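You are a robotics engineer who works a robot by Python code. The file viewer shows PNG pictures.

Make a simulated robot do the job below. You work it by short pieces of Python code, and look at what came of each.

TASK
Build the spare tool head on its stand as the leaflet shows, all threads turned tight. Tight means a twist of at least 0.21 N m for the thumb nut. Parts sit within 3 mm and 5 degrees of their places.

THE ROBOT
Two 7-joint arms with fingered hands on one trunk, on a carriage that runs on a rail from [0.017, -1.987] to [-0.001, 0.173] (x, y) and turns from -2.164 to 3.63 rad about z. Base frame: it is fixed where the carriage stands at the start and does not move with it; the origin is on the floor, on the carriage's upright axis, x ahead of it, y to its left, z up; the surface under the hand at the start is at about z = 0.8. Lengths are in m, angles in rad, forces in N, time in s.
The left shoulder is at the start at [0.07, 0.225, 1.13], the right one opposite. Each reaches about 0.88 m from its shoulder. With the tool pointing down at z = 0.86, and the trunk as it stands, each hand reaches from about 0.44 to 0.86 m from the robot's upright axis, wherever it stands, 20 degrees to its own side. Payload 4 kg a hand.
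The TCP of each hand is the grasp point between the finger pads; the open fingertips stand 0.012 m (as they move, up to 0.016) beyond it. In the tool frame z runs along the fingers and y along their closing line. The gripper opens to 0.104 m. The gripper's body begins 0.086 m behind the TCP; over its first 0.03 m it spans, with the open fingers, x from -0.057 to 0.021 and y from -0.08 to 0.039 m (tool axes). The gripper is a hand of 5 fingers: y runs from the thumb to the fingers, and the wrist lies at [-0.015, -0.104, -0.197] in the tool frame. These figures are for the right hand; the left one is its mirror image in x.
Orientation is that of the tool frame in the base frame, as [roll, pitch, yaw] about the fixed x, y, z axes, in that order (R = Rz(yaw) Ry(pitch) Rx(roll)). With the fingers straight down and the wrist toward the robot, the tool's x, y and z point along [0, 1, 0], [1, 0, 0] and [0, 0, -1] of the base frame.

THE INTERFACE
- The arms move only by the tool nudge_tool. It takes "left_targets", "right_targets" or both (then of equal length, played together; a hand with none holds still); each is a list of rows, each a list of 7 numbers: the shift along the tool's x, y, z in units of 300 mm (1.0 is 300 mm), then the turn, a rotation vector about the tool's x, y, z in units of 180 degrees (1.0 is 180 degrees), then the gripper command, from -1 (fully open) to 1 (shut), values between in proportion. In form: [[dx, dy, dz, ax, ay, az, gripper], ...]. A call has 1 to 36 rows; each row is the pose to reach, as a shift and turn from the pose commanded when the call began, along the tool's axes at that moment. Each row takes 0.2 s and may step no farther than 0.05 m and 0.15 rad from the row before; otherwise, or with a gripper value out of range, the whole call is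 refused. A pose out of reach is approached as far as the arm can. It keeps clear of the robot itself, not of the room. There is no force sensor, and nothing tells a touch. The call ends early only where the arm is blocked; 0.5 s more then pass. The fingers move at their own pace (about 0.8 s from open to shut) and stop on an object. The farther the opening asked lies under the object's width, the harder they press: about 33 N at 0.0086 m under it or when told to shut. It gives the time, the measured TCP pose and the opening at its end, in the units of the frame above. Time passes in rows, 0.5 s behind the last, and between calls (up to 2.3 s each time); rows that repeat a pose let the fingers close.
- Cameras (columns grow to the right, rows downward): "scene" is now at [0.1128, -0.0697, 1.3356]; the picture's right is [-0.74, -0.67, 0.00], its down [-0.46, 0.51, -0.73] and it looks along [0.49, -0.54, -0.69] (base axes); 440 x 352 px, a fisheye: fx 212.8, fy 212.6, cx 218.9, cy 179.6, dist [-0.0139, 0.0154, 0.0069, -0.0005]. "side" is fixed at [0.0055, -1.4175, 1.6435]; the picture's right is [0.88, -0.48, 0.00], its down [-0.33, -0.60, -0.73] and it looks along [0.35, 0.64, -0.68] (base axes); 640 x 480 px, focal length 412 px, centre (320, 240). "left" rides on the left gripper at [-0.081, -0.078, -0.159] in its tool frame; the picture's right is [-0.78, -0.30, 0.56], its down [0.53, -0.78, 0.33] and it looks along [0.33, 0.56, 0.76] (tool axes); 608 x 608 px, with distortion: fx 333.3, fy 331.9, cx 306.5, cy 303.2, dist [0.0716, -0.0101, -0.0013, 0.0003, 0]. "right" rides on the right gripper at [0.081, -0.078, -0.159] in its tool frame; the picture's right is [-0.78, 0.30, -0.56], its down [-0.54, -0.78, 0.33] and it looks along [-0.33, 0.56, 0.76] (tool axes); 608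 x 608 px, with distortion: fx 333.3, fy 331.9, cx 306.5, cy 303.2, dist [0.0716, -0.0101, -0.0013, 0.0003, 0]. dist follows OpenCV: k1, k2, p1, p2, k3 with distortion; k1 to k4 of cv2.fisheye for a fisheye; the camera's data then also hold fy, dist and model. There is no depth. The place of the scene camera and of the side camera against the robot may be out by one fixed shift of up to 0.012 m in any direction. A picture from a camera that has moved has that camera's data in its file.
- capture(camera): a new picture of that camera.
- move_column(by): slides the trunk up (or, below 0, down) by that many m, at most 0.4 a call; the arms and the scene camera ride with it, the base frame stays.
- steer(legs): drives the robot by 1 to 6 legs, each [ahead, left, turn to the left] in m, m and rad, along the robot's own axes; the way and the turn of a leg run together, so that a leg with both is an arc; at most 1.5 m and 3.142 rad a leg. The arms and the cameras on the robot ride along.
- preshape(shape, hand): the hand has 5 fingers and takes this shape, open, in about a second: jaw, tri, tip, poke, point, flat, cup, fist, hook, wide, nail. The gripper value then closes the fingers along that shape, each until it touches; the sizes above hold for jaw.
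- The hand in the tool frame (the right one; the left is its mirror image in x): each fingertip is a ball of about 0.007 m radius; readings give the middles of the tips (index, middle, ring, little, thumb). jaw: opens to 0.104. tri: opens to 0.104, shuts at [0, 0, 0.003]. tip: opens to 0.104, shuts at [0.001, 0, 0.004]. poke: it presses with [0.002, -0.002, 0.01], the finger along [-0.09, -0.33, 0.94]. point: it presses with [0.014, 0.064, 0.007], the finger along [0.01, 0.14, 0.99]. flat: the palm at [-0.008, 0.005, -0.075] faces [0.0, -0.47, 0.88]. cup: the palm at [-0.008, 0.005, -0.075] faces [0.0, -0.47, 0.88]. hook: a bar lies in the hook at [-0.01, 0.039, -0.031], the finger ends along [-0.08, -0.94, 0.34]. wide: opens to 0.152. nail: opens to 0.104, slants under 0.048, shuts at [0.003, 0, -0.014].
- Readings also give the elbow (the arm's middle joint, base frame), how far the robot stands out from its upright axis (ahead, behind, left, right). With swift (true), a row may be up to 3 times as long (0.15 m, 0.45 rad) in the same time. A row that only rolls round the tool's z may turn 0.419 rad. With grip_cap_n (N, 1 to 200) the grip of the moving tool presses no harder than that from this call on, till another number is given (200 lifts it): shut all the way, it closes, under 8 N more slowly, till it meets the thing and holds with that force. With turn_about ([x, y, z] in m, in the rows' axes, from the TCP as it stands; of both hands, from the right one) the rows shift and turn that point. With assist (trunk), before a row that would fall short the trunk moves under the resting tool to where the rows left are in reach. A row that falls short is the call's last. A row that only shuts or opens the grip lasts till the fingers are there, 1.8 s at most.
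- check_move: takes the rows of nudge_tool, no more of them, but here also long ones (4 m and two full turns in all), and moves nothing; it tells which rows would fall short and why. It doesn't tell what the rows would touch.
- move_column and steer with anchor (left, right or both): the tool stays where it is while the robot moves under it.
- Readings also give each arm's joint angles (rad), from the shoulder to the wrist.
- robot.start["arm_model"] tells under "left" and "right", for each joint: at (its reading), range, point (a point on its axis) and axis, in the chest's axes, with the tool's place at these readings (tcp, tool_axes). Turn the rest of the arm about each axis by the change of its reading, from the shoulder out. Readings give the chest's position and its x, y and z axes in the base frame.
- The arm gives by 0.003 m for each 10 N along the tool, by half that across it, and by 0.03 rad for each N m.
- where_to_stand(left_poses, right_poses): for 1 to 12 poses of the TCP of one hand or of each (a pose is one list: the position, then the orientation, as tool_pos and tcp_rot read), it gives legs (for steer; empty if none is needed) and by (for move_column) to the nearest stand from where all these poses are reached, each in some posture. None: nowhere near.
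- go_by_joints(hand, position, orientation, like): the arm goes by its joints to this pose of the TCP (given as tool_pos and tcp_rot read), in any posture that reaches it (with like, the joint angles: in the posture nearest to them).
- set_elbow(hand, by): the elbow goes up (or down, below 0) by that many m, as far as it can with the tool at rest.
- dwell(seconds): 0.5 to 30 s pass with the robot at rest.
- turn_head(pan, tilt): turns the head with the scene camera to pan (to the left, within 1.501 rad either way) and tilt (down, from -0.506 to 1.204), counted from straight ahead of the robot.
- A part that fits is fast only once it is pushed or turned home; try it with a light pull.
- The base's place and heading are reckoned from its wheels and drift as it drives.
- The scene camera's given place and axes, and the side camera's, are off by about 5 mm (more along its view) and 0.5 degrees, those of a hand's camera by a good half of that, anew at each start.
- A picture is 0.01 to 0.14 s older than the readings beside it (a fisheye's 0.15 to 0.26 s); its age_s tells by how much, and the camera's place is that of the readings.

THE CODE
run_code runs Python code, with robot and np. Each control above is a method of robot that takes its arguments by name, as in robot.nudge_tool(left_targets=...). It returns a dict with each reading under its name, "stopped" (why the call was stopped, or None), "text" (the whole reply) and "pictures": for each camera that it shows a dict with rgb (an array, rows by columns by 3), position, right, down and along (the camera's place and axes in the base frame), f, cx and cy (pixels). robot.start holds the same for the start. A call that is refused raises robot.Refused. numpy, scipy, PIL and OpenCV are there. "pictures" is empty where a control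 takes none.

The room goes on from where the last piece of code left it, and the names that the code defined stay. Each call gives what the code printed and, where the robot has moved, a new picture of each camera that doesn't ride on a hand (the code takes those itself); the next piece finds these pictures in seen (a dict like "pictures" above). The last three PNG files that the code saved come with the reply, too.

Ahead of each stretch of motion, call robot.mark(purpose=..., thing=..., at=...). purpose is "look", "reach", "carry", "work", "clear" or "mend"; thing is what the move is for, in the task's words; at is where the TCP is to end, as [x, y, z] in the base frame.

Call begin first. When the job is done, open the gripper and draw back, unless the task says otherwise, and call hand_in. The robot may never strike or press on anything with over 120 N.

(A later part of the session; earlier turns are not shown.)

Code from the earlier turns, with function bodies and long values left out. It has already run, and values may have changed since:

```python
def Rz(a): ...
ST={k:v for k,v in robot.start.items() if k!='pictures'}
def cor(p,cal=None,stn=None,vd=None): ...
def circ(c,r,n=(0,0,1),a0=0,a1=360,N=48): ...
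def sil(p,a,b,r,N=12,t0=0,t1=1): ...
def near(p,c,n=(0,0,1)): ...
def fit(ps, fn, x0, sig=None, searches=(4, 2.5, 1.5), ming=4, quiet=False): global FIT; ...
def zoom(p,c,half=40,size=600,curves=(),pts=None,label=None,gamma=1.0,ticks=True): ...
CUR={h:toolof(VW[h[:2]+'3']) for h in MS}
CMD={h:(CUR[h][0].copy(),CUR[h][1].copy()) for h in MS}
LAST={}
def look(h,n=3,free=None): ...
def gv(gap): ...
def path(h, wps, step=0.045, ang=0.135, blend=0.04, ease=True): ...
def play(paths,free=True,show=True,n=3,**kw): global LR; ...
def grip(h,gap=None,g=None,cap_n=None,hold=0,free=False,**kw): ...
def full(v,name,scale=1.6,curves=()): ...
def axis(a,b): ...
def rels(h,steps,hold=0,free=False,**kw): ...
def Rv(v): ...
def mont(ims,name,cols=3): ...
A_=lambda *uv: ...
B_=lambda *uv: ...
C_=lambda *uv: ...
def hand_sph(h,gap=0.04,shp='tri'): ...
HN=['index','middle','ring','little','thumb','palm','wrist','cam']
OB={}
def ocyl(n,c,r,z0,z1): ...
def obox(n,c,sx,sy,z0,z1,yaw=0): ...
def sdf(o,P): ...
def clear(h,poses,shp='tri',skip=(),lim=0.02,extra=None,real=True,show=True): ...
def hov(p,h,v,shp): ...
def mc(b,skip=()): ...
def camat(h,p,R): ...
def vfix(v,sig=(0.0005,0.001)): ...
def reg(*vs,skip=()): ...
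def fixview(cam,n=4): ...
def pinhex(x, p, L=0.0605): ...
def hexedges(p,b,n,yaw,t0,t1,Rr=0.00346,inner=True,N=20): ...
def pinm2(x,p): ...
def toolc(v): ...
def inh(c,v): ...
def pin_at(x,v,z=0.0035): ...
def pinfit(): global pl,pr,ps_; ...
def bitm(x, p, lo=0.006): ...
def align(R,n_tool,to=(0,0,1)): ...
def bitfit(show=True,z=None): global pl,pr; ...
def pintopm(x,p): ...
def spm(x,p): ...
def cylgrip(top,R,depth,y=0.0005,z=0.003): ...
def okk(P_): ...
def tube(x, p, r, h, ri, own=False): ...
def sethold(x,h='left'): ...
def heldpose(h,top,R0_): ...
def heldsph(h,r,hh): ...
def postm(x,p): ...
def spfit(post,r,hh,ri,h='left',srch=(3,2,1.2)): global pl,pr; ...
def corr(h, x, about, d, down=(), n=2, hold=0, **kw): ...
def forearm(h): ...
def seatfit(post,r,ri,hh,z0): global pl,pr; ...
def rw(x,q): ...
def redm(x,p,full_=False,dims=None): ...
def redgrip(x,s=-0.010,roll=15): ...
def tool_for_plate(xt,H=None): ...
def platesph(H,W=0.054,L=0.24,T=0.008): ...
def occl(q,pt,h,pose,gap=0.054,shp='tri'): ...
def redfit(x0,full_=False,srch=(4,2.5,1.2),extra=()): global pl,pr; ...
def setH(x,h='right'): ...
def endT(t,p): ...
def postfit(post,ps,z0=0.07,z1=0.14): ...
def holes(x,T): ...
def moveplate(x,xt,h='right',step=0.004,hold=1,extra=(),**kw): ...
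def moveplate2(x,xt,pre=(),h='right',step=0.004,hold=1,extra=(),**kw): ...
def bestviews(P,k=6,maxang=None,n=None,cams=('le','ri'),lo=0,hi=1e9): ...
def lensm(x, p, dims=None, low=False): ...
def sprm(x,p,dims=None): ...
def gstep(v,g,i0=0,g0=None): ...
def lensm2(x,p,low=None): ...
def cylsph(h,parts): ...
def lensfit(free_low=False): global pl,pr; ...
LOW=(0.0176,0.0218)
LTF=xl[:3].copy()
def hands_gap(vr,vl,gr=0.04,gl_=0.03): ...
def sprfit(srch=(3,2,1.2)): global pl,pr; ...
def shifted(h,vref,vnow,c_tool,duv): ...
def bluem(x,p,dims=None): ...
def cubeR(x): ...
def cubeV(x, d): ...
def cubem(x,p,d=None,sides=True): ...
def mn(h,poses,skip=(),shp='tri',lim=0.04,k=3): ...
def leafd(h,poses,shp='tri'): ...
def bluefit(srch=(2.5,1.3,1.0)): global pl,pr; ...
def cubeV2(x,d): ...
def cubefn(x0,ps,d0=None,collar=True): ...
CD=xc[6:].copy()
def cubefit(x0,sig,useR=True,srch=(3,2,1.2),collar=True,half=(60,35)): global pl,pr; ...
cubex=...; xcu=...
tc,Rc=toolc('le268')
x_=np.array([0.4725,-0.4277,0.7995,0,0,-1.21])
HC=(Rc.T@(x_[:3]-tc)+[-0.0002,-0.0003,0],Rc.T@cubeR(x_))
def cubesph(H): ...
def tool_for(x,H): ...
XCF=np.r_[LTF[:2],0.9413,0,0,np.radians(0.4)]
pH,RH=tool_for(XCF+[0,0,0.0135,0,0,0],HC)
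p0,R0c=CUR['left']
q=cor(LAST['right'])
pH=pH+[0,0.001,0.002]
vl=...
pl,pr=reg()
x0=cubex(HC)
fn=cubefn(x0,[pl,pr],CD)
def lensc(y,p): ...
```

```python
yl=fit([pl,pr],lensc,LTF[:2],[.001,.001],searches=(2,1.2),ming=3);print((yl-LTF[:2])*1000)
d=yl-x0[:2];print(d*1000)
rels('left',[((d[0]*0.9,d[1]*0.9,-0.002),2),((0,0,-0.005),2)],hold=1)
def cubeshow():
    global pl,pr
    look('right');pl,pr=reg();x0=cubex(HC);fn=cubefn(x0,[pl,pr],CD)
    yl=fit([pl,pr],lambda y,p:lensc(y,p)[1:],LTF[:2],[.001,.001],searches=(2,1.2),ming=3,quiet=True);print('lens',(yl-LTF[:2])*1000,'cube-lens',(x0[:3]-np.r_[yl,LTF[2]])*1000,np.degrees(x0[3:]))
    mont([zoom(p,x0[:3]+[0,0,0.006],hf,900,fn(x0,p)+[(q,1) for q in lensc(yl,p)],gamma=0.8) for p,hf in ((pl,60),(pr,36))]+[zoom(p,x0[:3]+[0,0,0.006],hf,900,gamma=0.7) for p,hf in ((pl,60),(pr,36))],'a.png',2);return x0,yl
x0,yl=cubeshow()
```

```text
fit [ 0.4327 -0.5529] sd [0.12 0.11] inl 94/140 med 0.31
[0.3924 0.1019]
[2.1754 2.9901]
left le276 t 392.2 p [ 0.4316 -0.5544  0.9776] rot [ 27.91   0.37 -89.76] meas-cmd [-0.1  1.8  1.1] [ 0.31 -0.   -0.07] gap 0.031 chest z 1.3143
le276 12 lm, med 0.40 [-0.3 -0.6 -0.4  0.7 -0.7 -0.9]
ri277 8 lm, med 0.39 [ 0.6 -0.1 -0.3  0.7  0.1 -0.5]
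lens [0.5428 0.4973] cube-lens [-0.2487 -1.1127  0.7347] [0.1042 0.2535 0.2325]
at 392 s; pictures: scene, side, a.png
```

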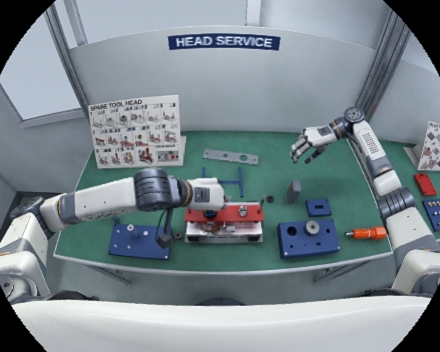

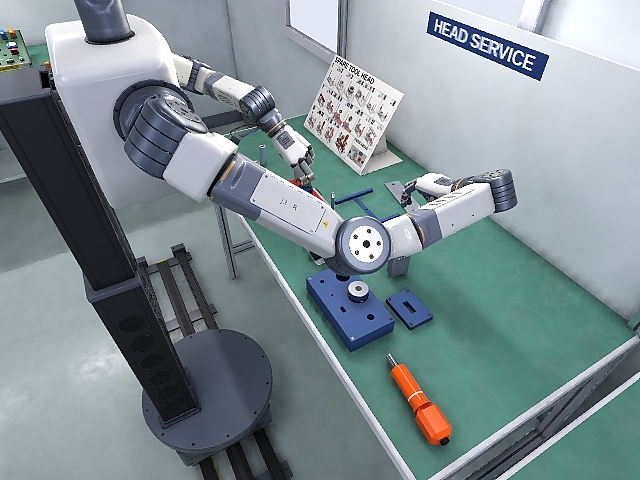

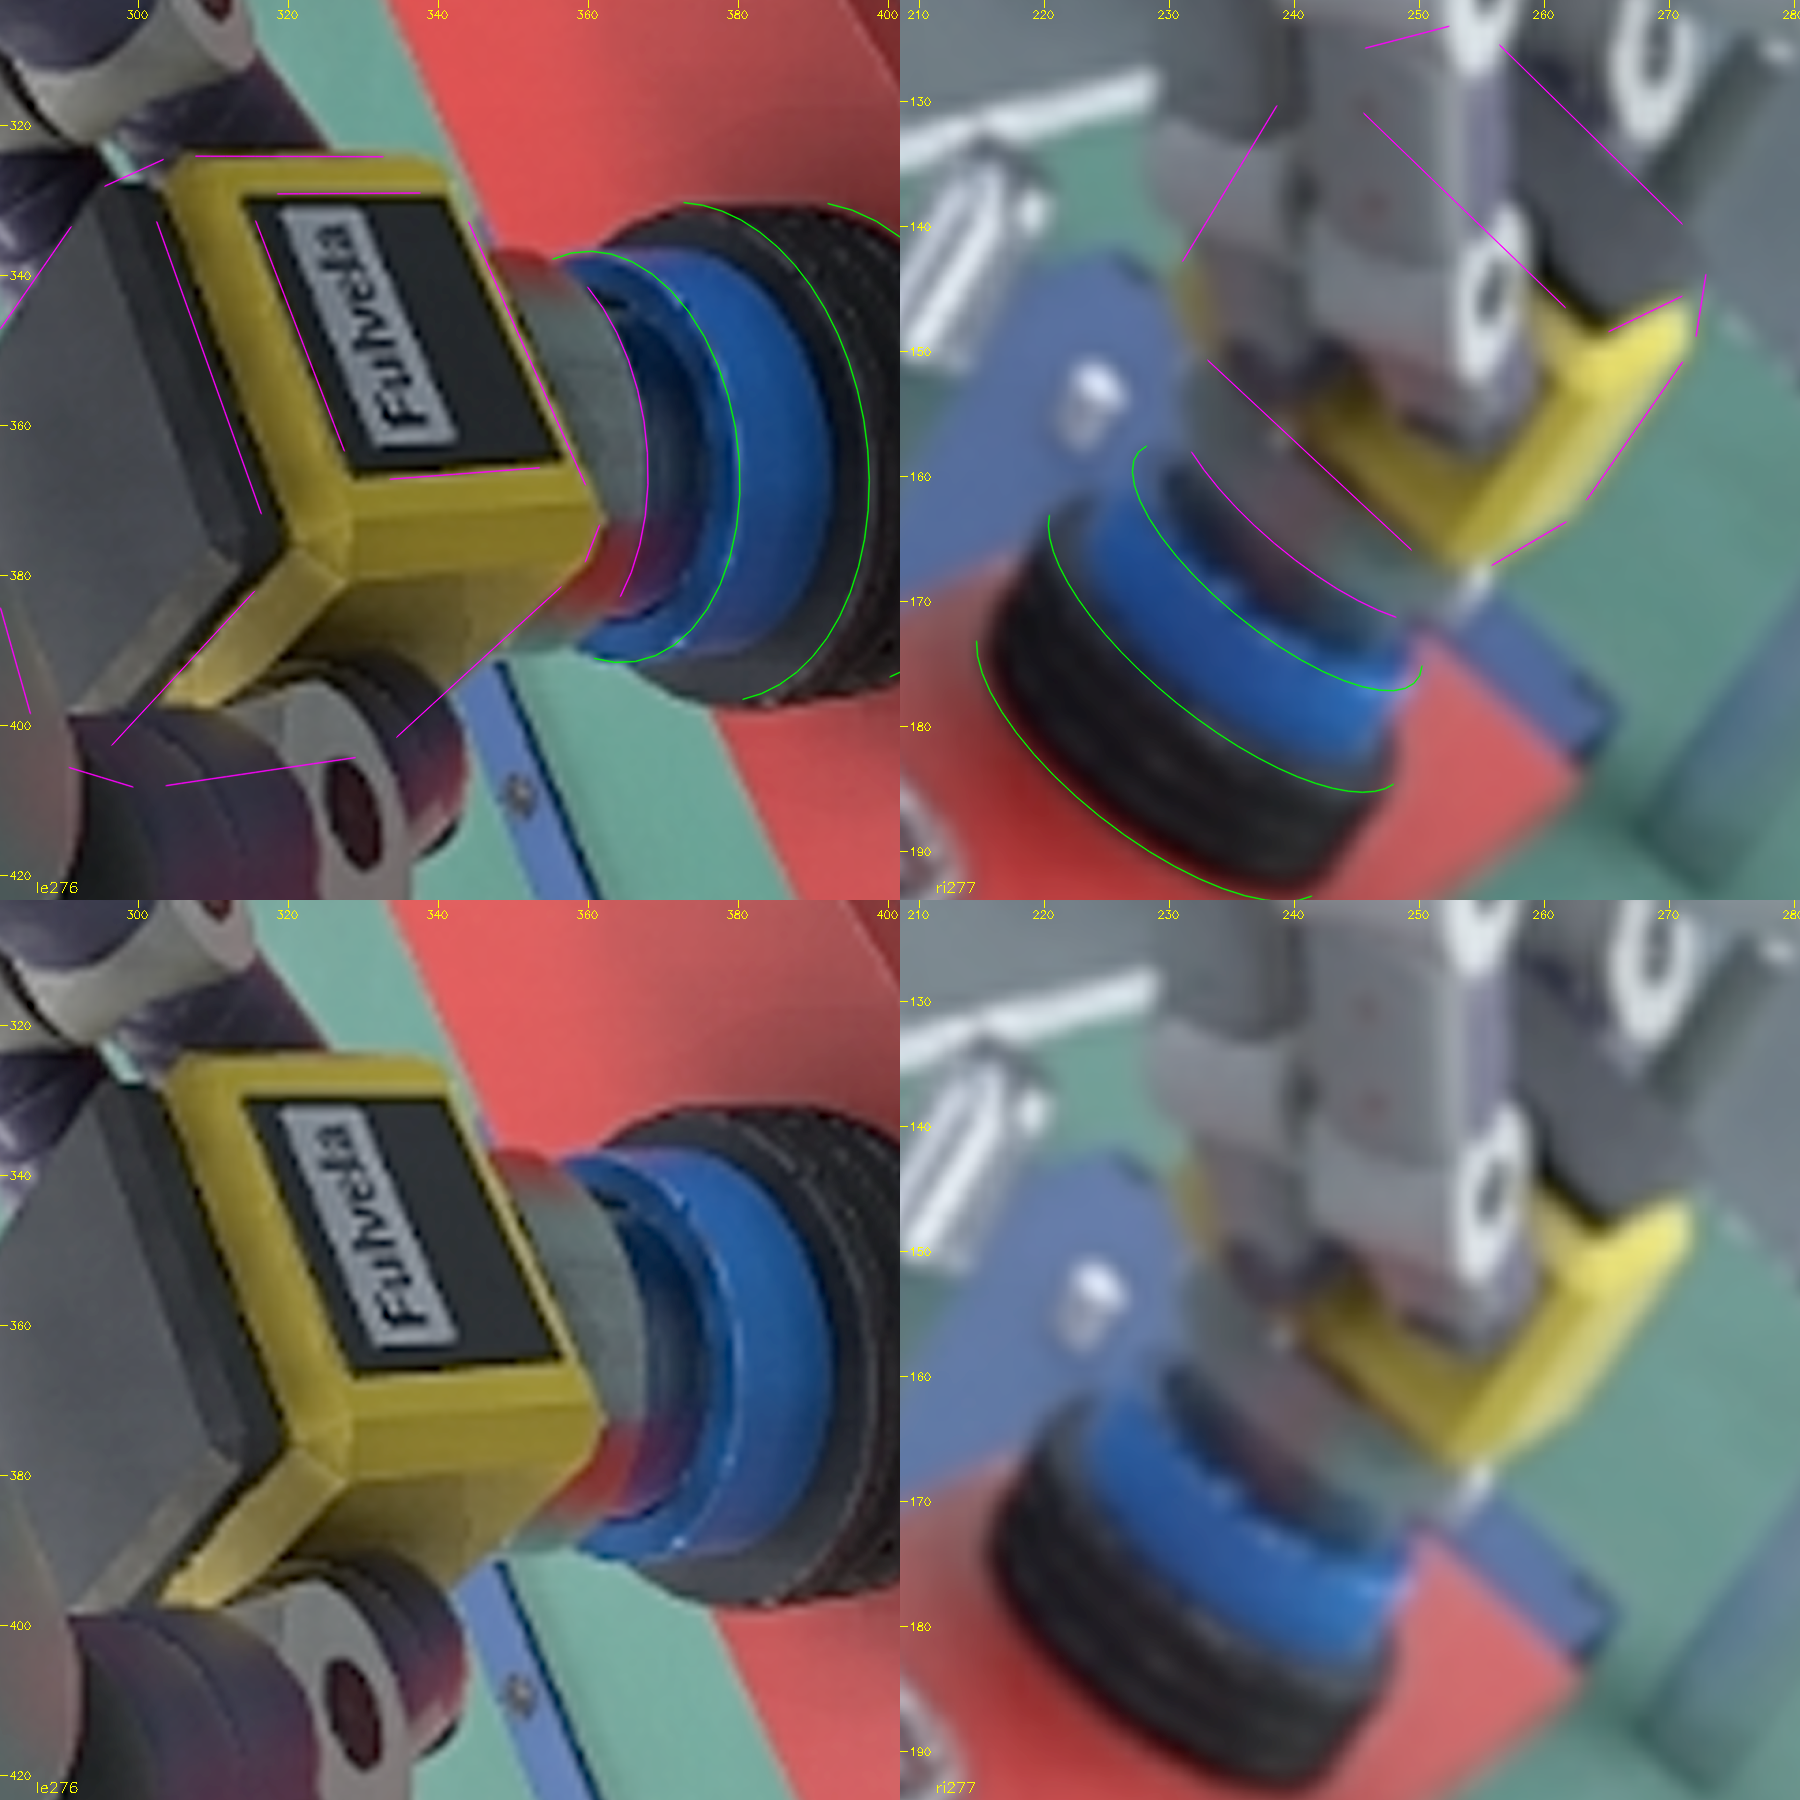

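```python
rels('left',[((0.0002,0.0010,-0.0005),1),((0,0,-0.009),5)],hold=1)
x0,yl=cubeshow()
```

```text
left le278 t 393.6 p [ 0.431  -0.5536  0.9698] rot [ 28.07   0.16 -89.82] meas-cmd [-0.9  1.6  2.8] [ 0.1  -0.16 -0.13] gap 0.0311 chest z 1.3144
le278 13 lm, med 0.29 [-0.8 -0.5  0.5 -0.6 -0.4  0.1]
ri279 9 lm, med 0.44 [ 0.6 -0.1 -0.2  0.5  0.3 -0.6]
lens [0.2039 0.4726] cube-lens [ 0.5995 -0.6044 -7.1021] [-0.0279  0.0578  0.2115]
at 394 s; pictures: scene, side, a.png
```

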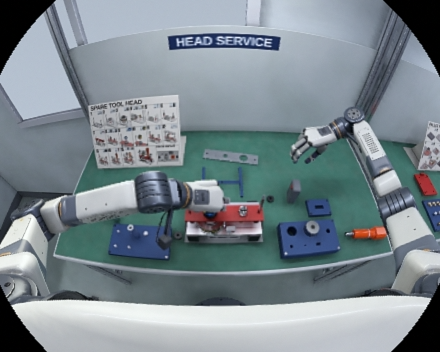

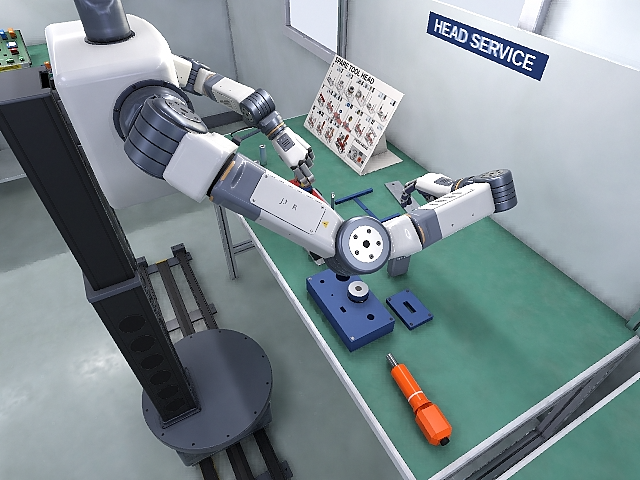

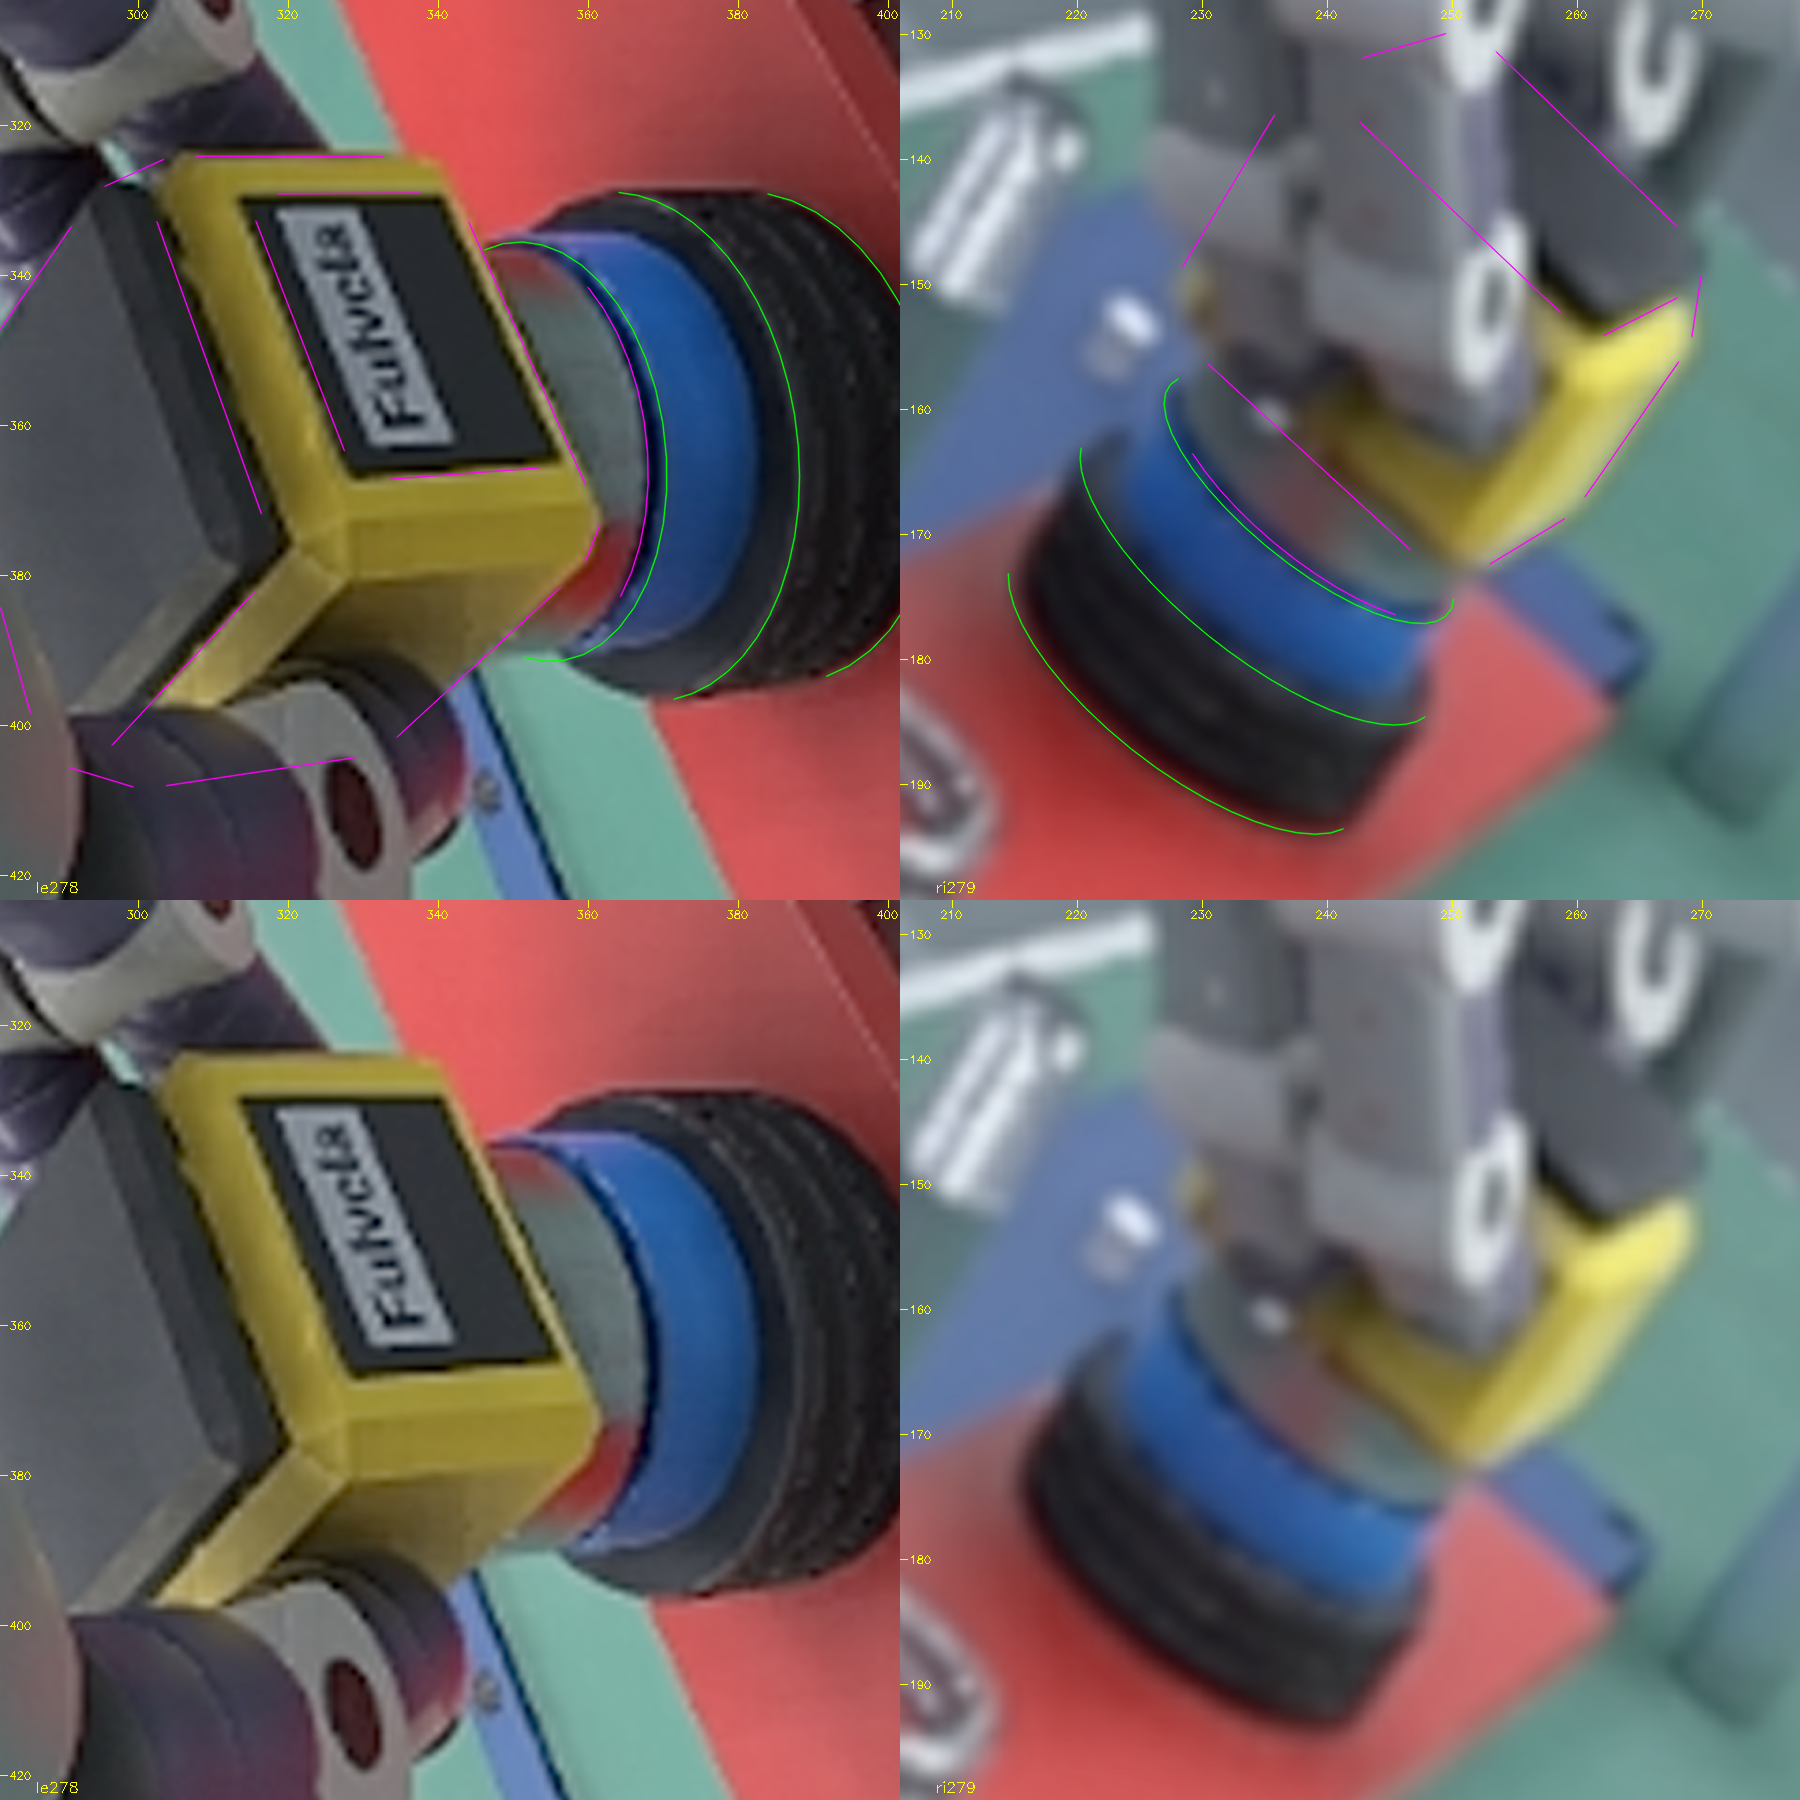

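```python
robot.mark(purpose="work",thing="camera cube",at=[0.431,-0.554,0.968])
rels('left',[((0,0,-0.0025),2)],hold=1)
x0,yl=cubeshow()
```

```text
left le280 t 394.3 p [ 0.431  -0.5529  0.9692] rot [ 28.13   0.18 -89.71] meas-cmd [-0.9  2.4  4.7] [ 0.13 -0.21 -0.02] gap 0.0314 chest z 1.3154
le280 12 lm, med 0.43 [-0.6 -0.2  0.4  0.6 -0.1  0. ]
ri281 8 lm, med 0.40 [ 0.6 -0.1 -0.3  0.7  0.2 -0.5]
lens [0.7522 0.543 ] cube-lens [-0.1063  0.1964 -7.904 ] [-0.0267  0.0339  0.265 ]
at 394 s; pictures: scene, side, a.png
```

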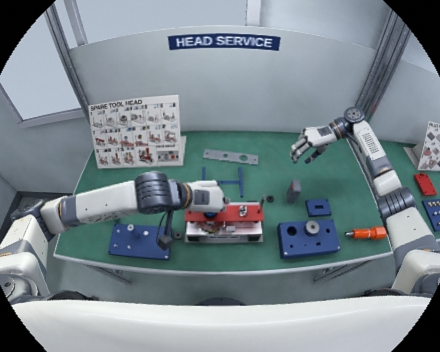

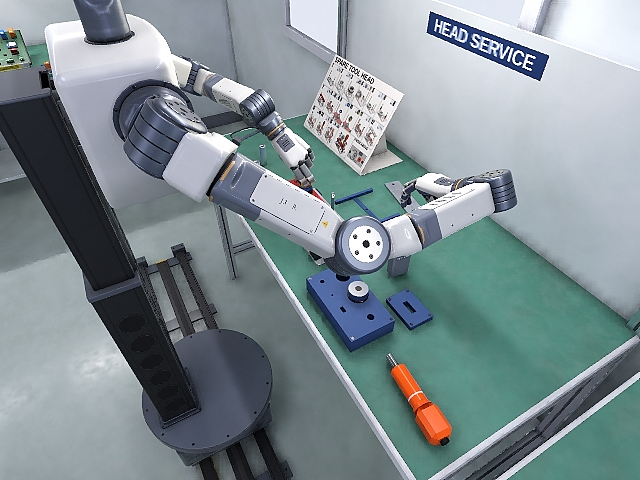

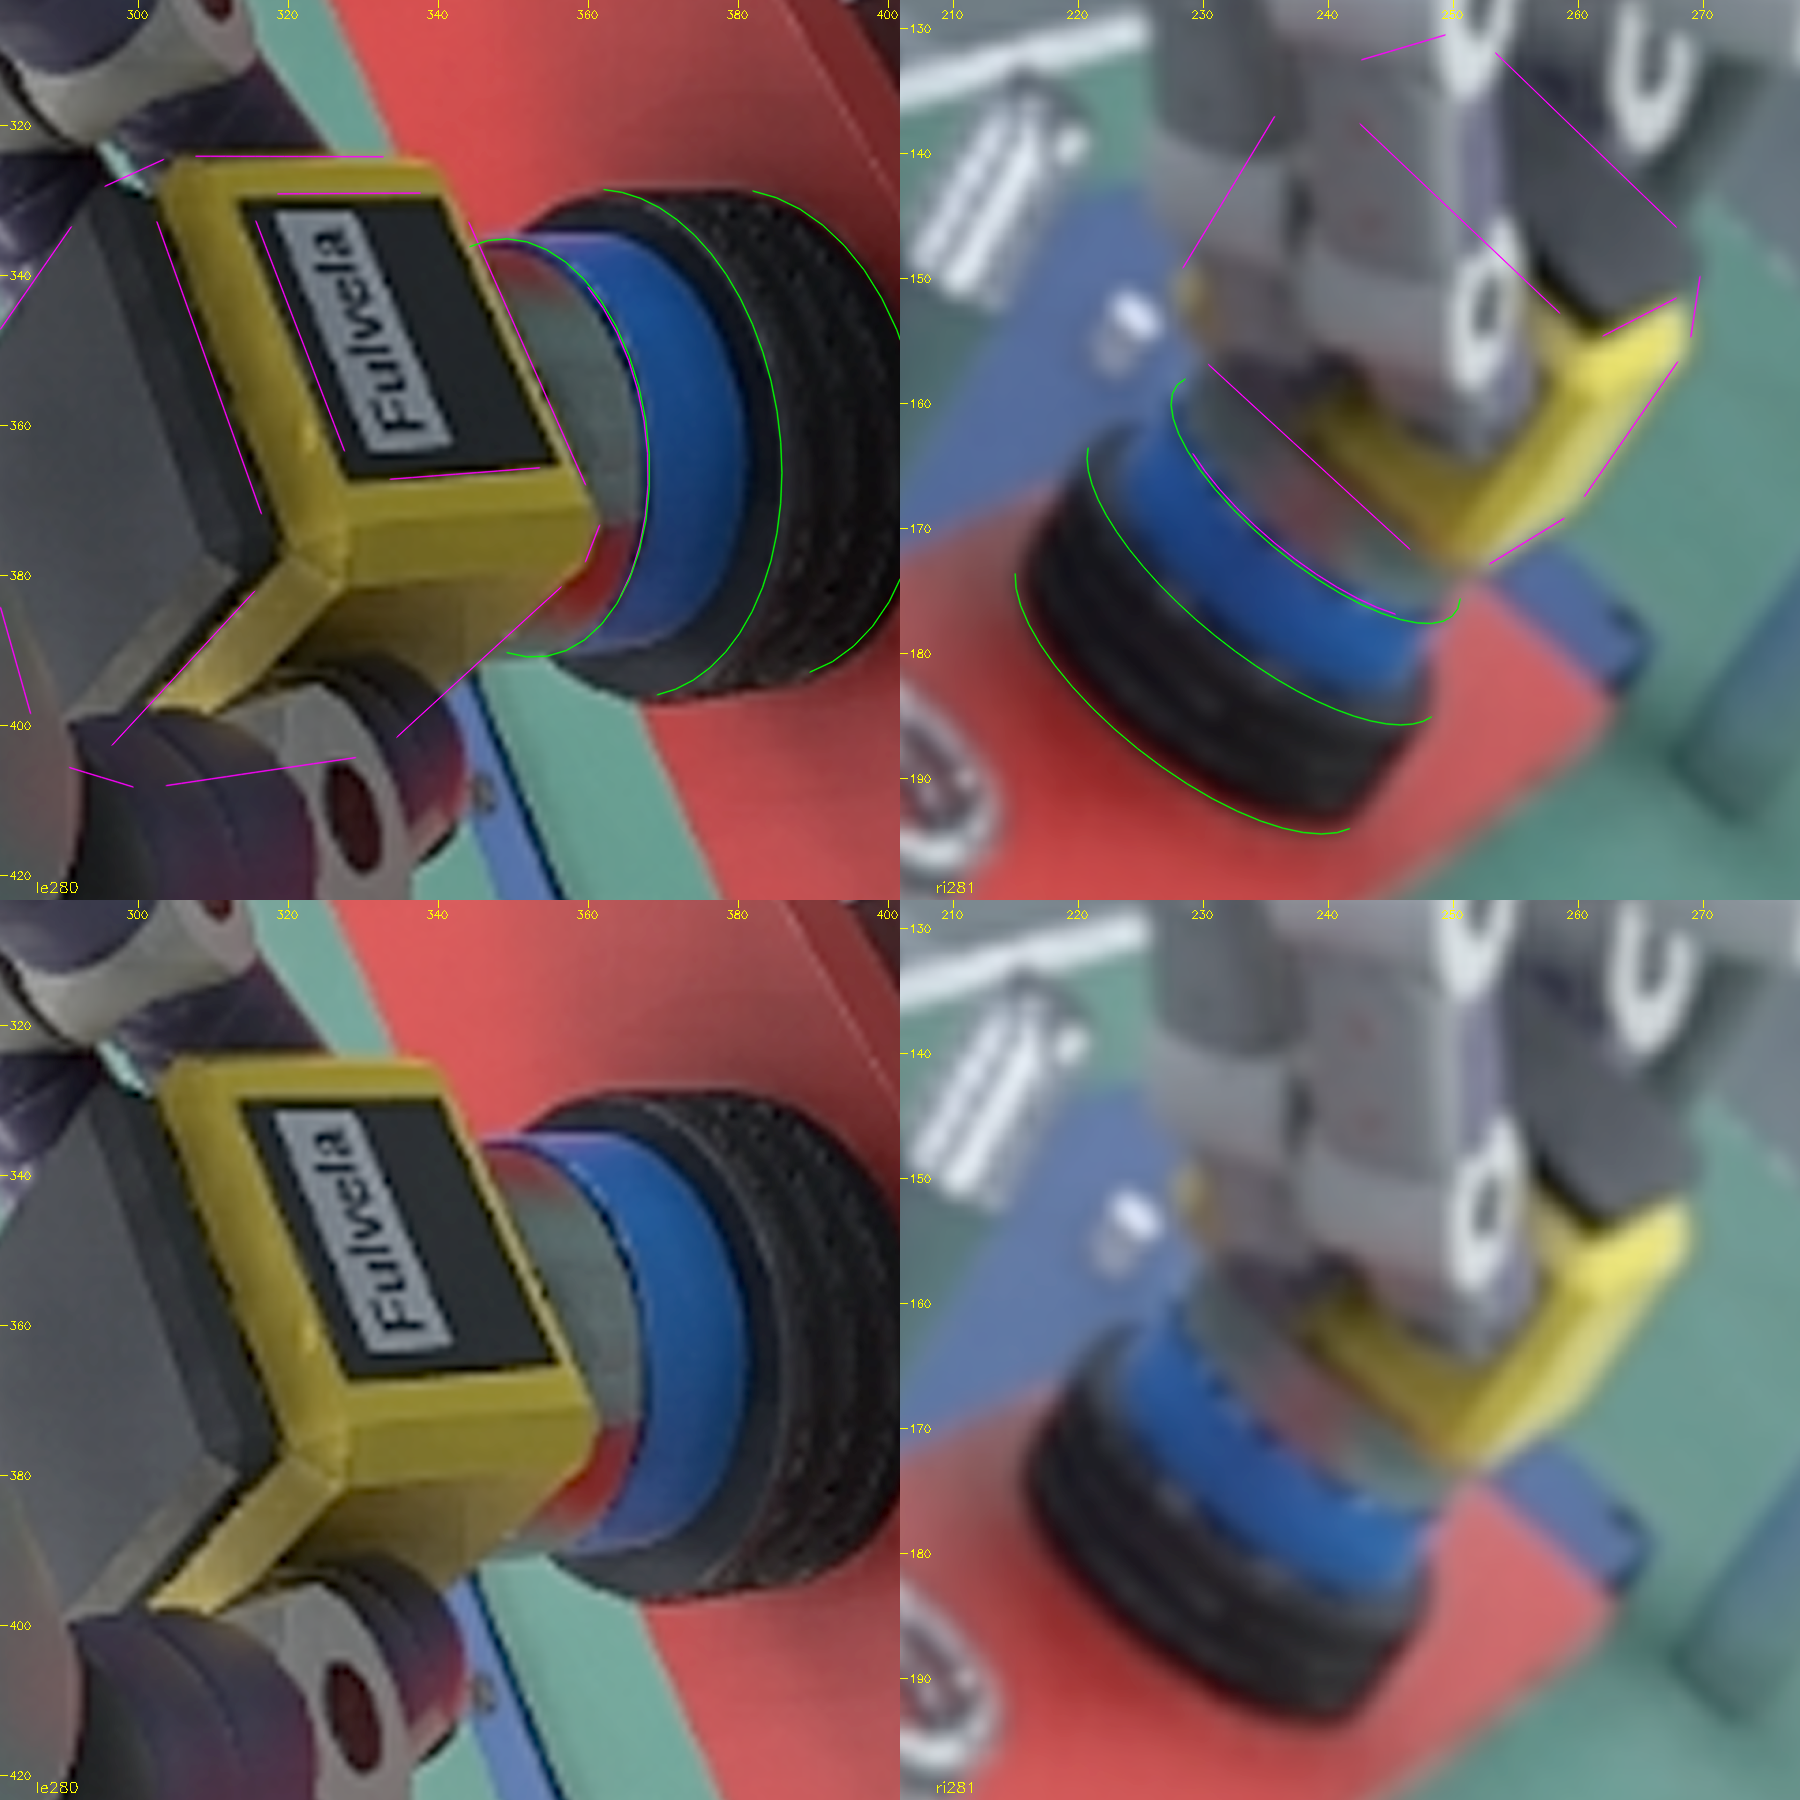

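```python
robot.mark(purpose="clear",thing="camera cube",at=[0.43,-0.556,1.05])
p,R=CMD['left'];play({'left':[(p+[0,0,0.0022],R,1.0),(p+[0,0,0.0022],R,gv(0.047))]},free=False)
print(ST['left_fingertips'])
xcu,_=cubefit(np.r_[LTF[:2],0.9413,0,0,0.004],[.002,.002,0.001,0.02,0.02,.03],False);print((xcu[:3]-LTF)*1000)
full(pl,'b.png',2)
```

```text
left le282 t 395.8 p [ 0.4313 -0.5547  0.9666] rot [ 27.91   0.3  -89.75] meas-cmd [-0.5  0.6 -0.1] [ 0.24  0.01 -0.06] gap 0.0481 chest z 1.3162
[[-0.0092, 0.0297, 0.0036], [0.009, 0.0324, 0.004], [0.0251, -0.0058, -0.0573], [0.0361, -0.0076, -0.0617], [0.0, -0.0321, 0.0028]]
le282 12 lm, med 0.36 [-1.   0.3 -0.4  0.1 -0.6 -0.8]
ri283 8 lm, med 0.40 [ 0.6 -0.2 -0.2  0.7  0.2 -0.5]
fit [ 0.4336 -0.5528  0.9415 -0.0003 -0.0189  0.0169] sd [ 0.46  0.23  0.29  6.21 11.74  5.82] inl 108/156 med 0.19
angles [-0.019  -1.082   0.9679] centre in hand [ 0.0252 -1.7498  3.0917]
[ 1.3142  0.2247 -7.9684]
at 396 s; pictures: scene, side, a.png, b.png
```

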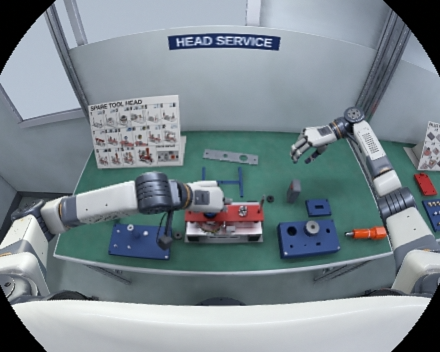

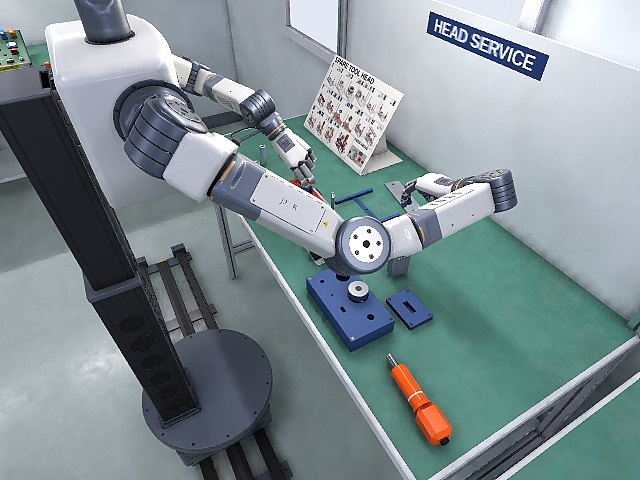

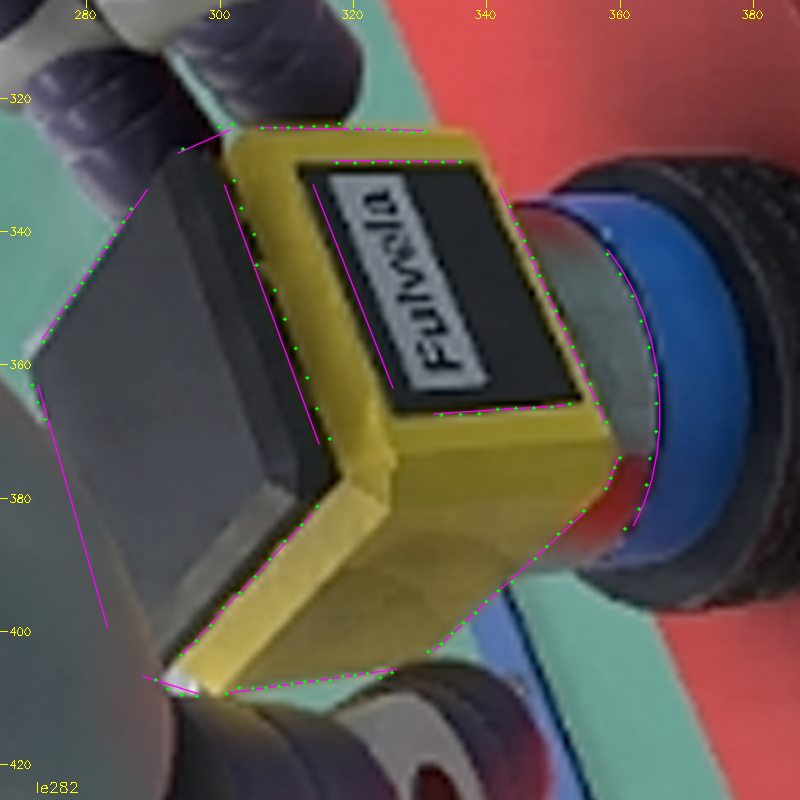

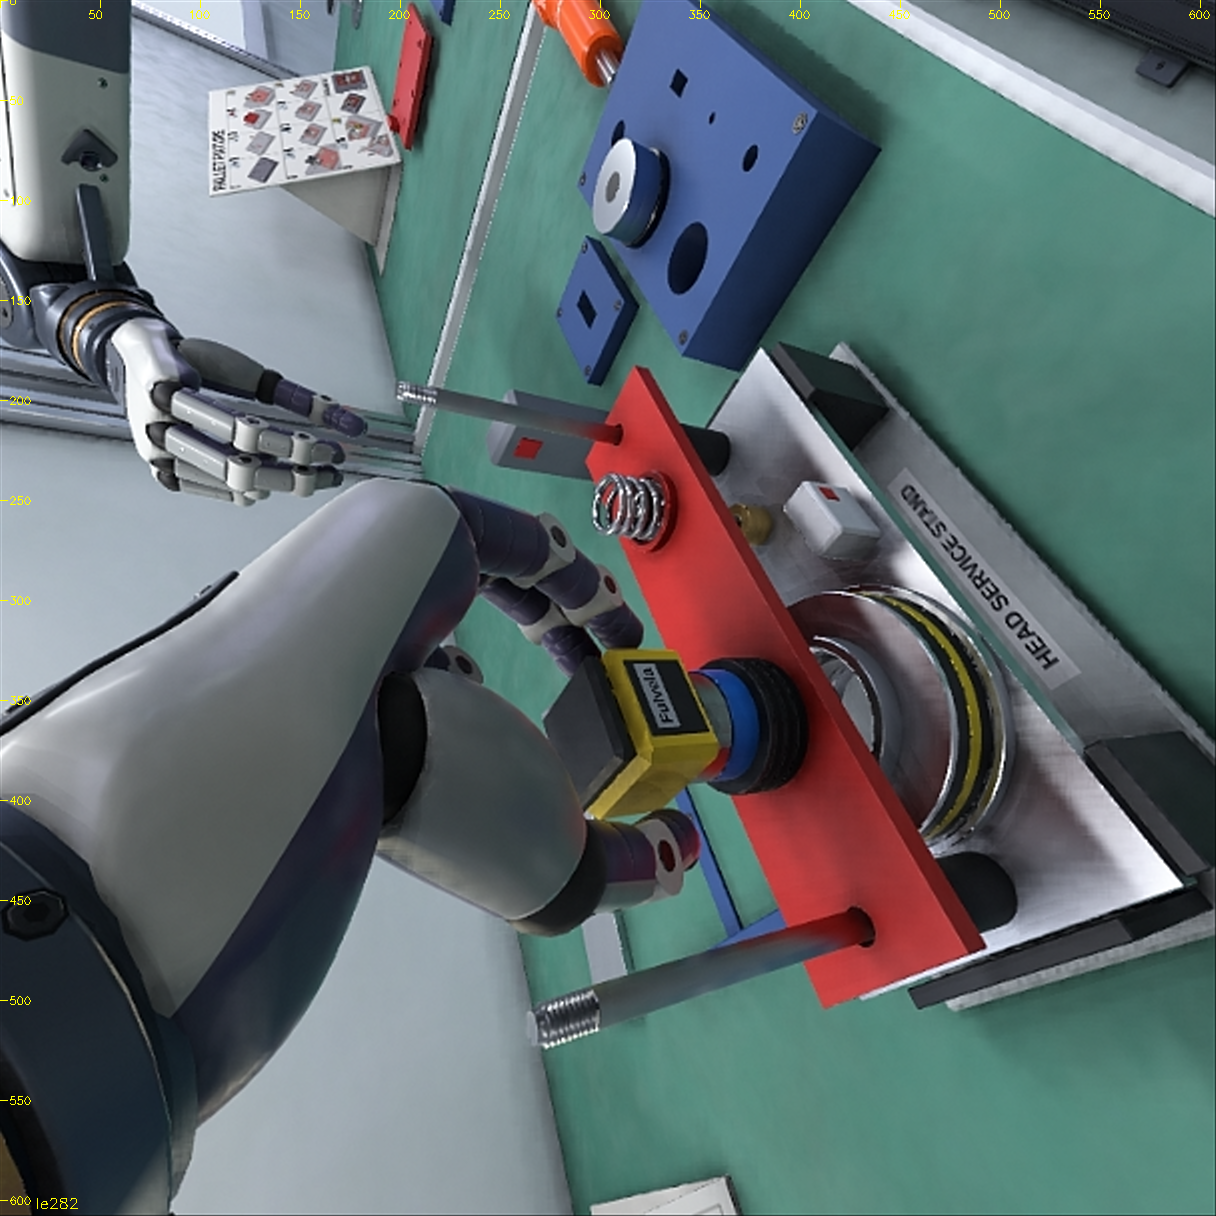

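```python
obox('cube',LTF,0.039,0.037,0.9413,0.9832,0.5)
S1=np.array([0.3847,-0.2908,0.8897]);S2=np.array([0.4492,-0.1872,0.876])
def topm(x,p,d=None):
    r,ri=d if d is not None else x[3:5];return [circ(x[:3],r,N=30),circ(x[:3],ri,N=18)]
def silm(x,p,d=None):
    r,ri,rt,h=d if d is not None else x[5:9];c=x[:3];n=axis(x[3],x[4]);a=near(p,c,n)
    o=sil(p,c,c-n*h,r,16,0.35,0.97)+[circ(c-n*h,r,n,a0=a-70,a1=a+70,N=14)]
    if (p['position']-c)@n>0.02: o+=[circ(c,ri,n,N=16),circ(c,rt,n,a0=a+90,a1=a+270,N=20)]
    return o
for S,nm in ((S1,'a.png'),(S2,'b.png')):
    vs=bestviews(S-[0,0,0.03],12,lo=0);print(vs)
    mont([zoom(cor(v),S-[0,0,0.035],0.06*333/np.linalg.norm(S-cor(v)['position']),450,silm(np.r_[S,0,0],cor(v),(0.0105,0.0048,0.0105,0.076))) for v in vs],nm,4)
```

```text
['le266', 'le104', 'le98', 'le93', 'ri30', 'ri28', 'le18', 'ri0', 'le87', 'le23', 'le86', 'le17']
['le225', 'le188', 'le223', 'le14', 'le12', 'le16', 'le104', 'le98', 'le93', 'ri30', 'le87', 'le22']
at 396 s; pictures: a.png, b.png
```

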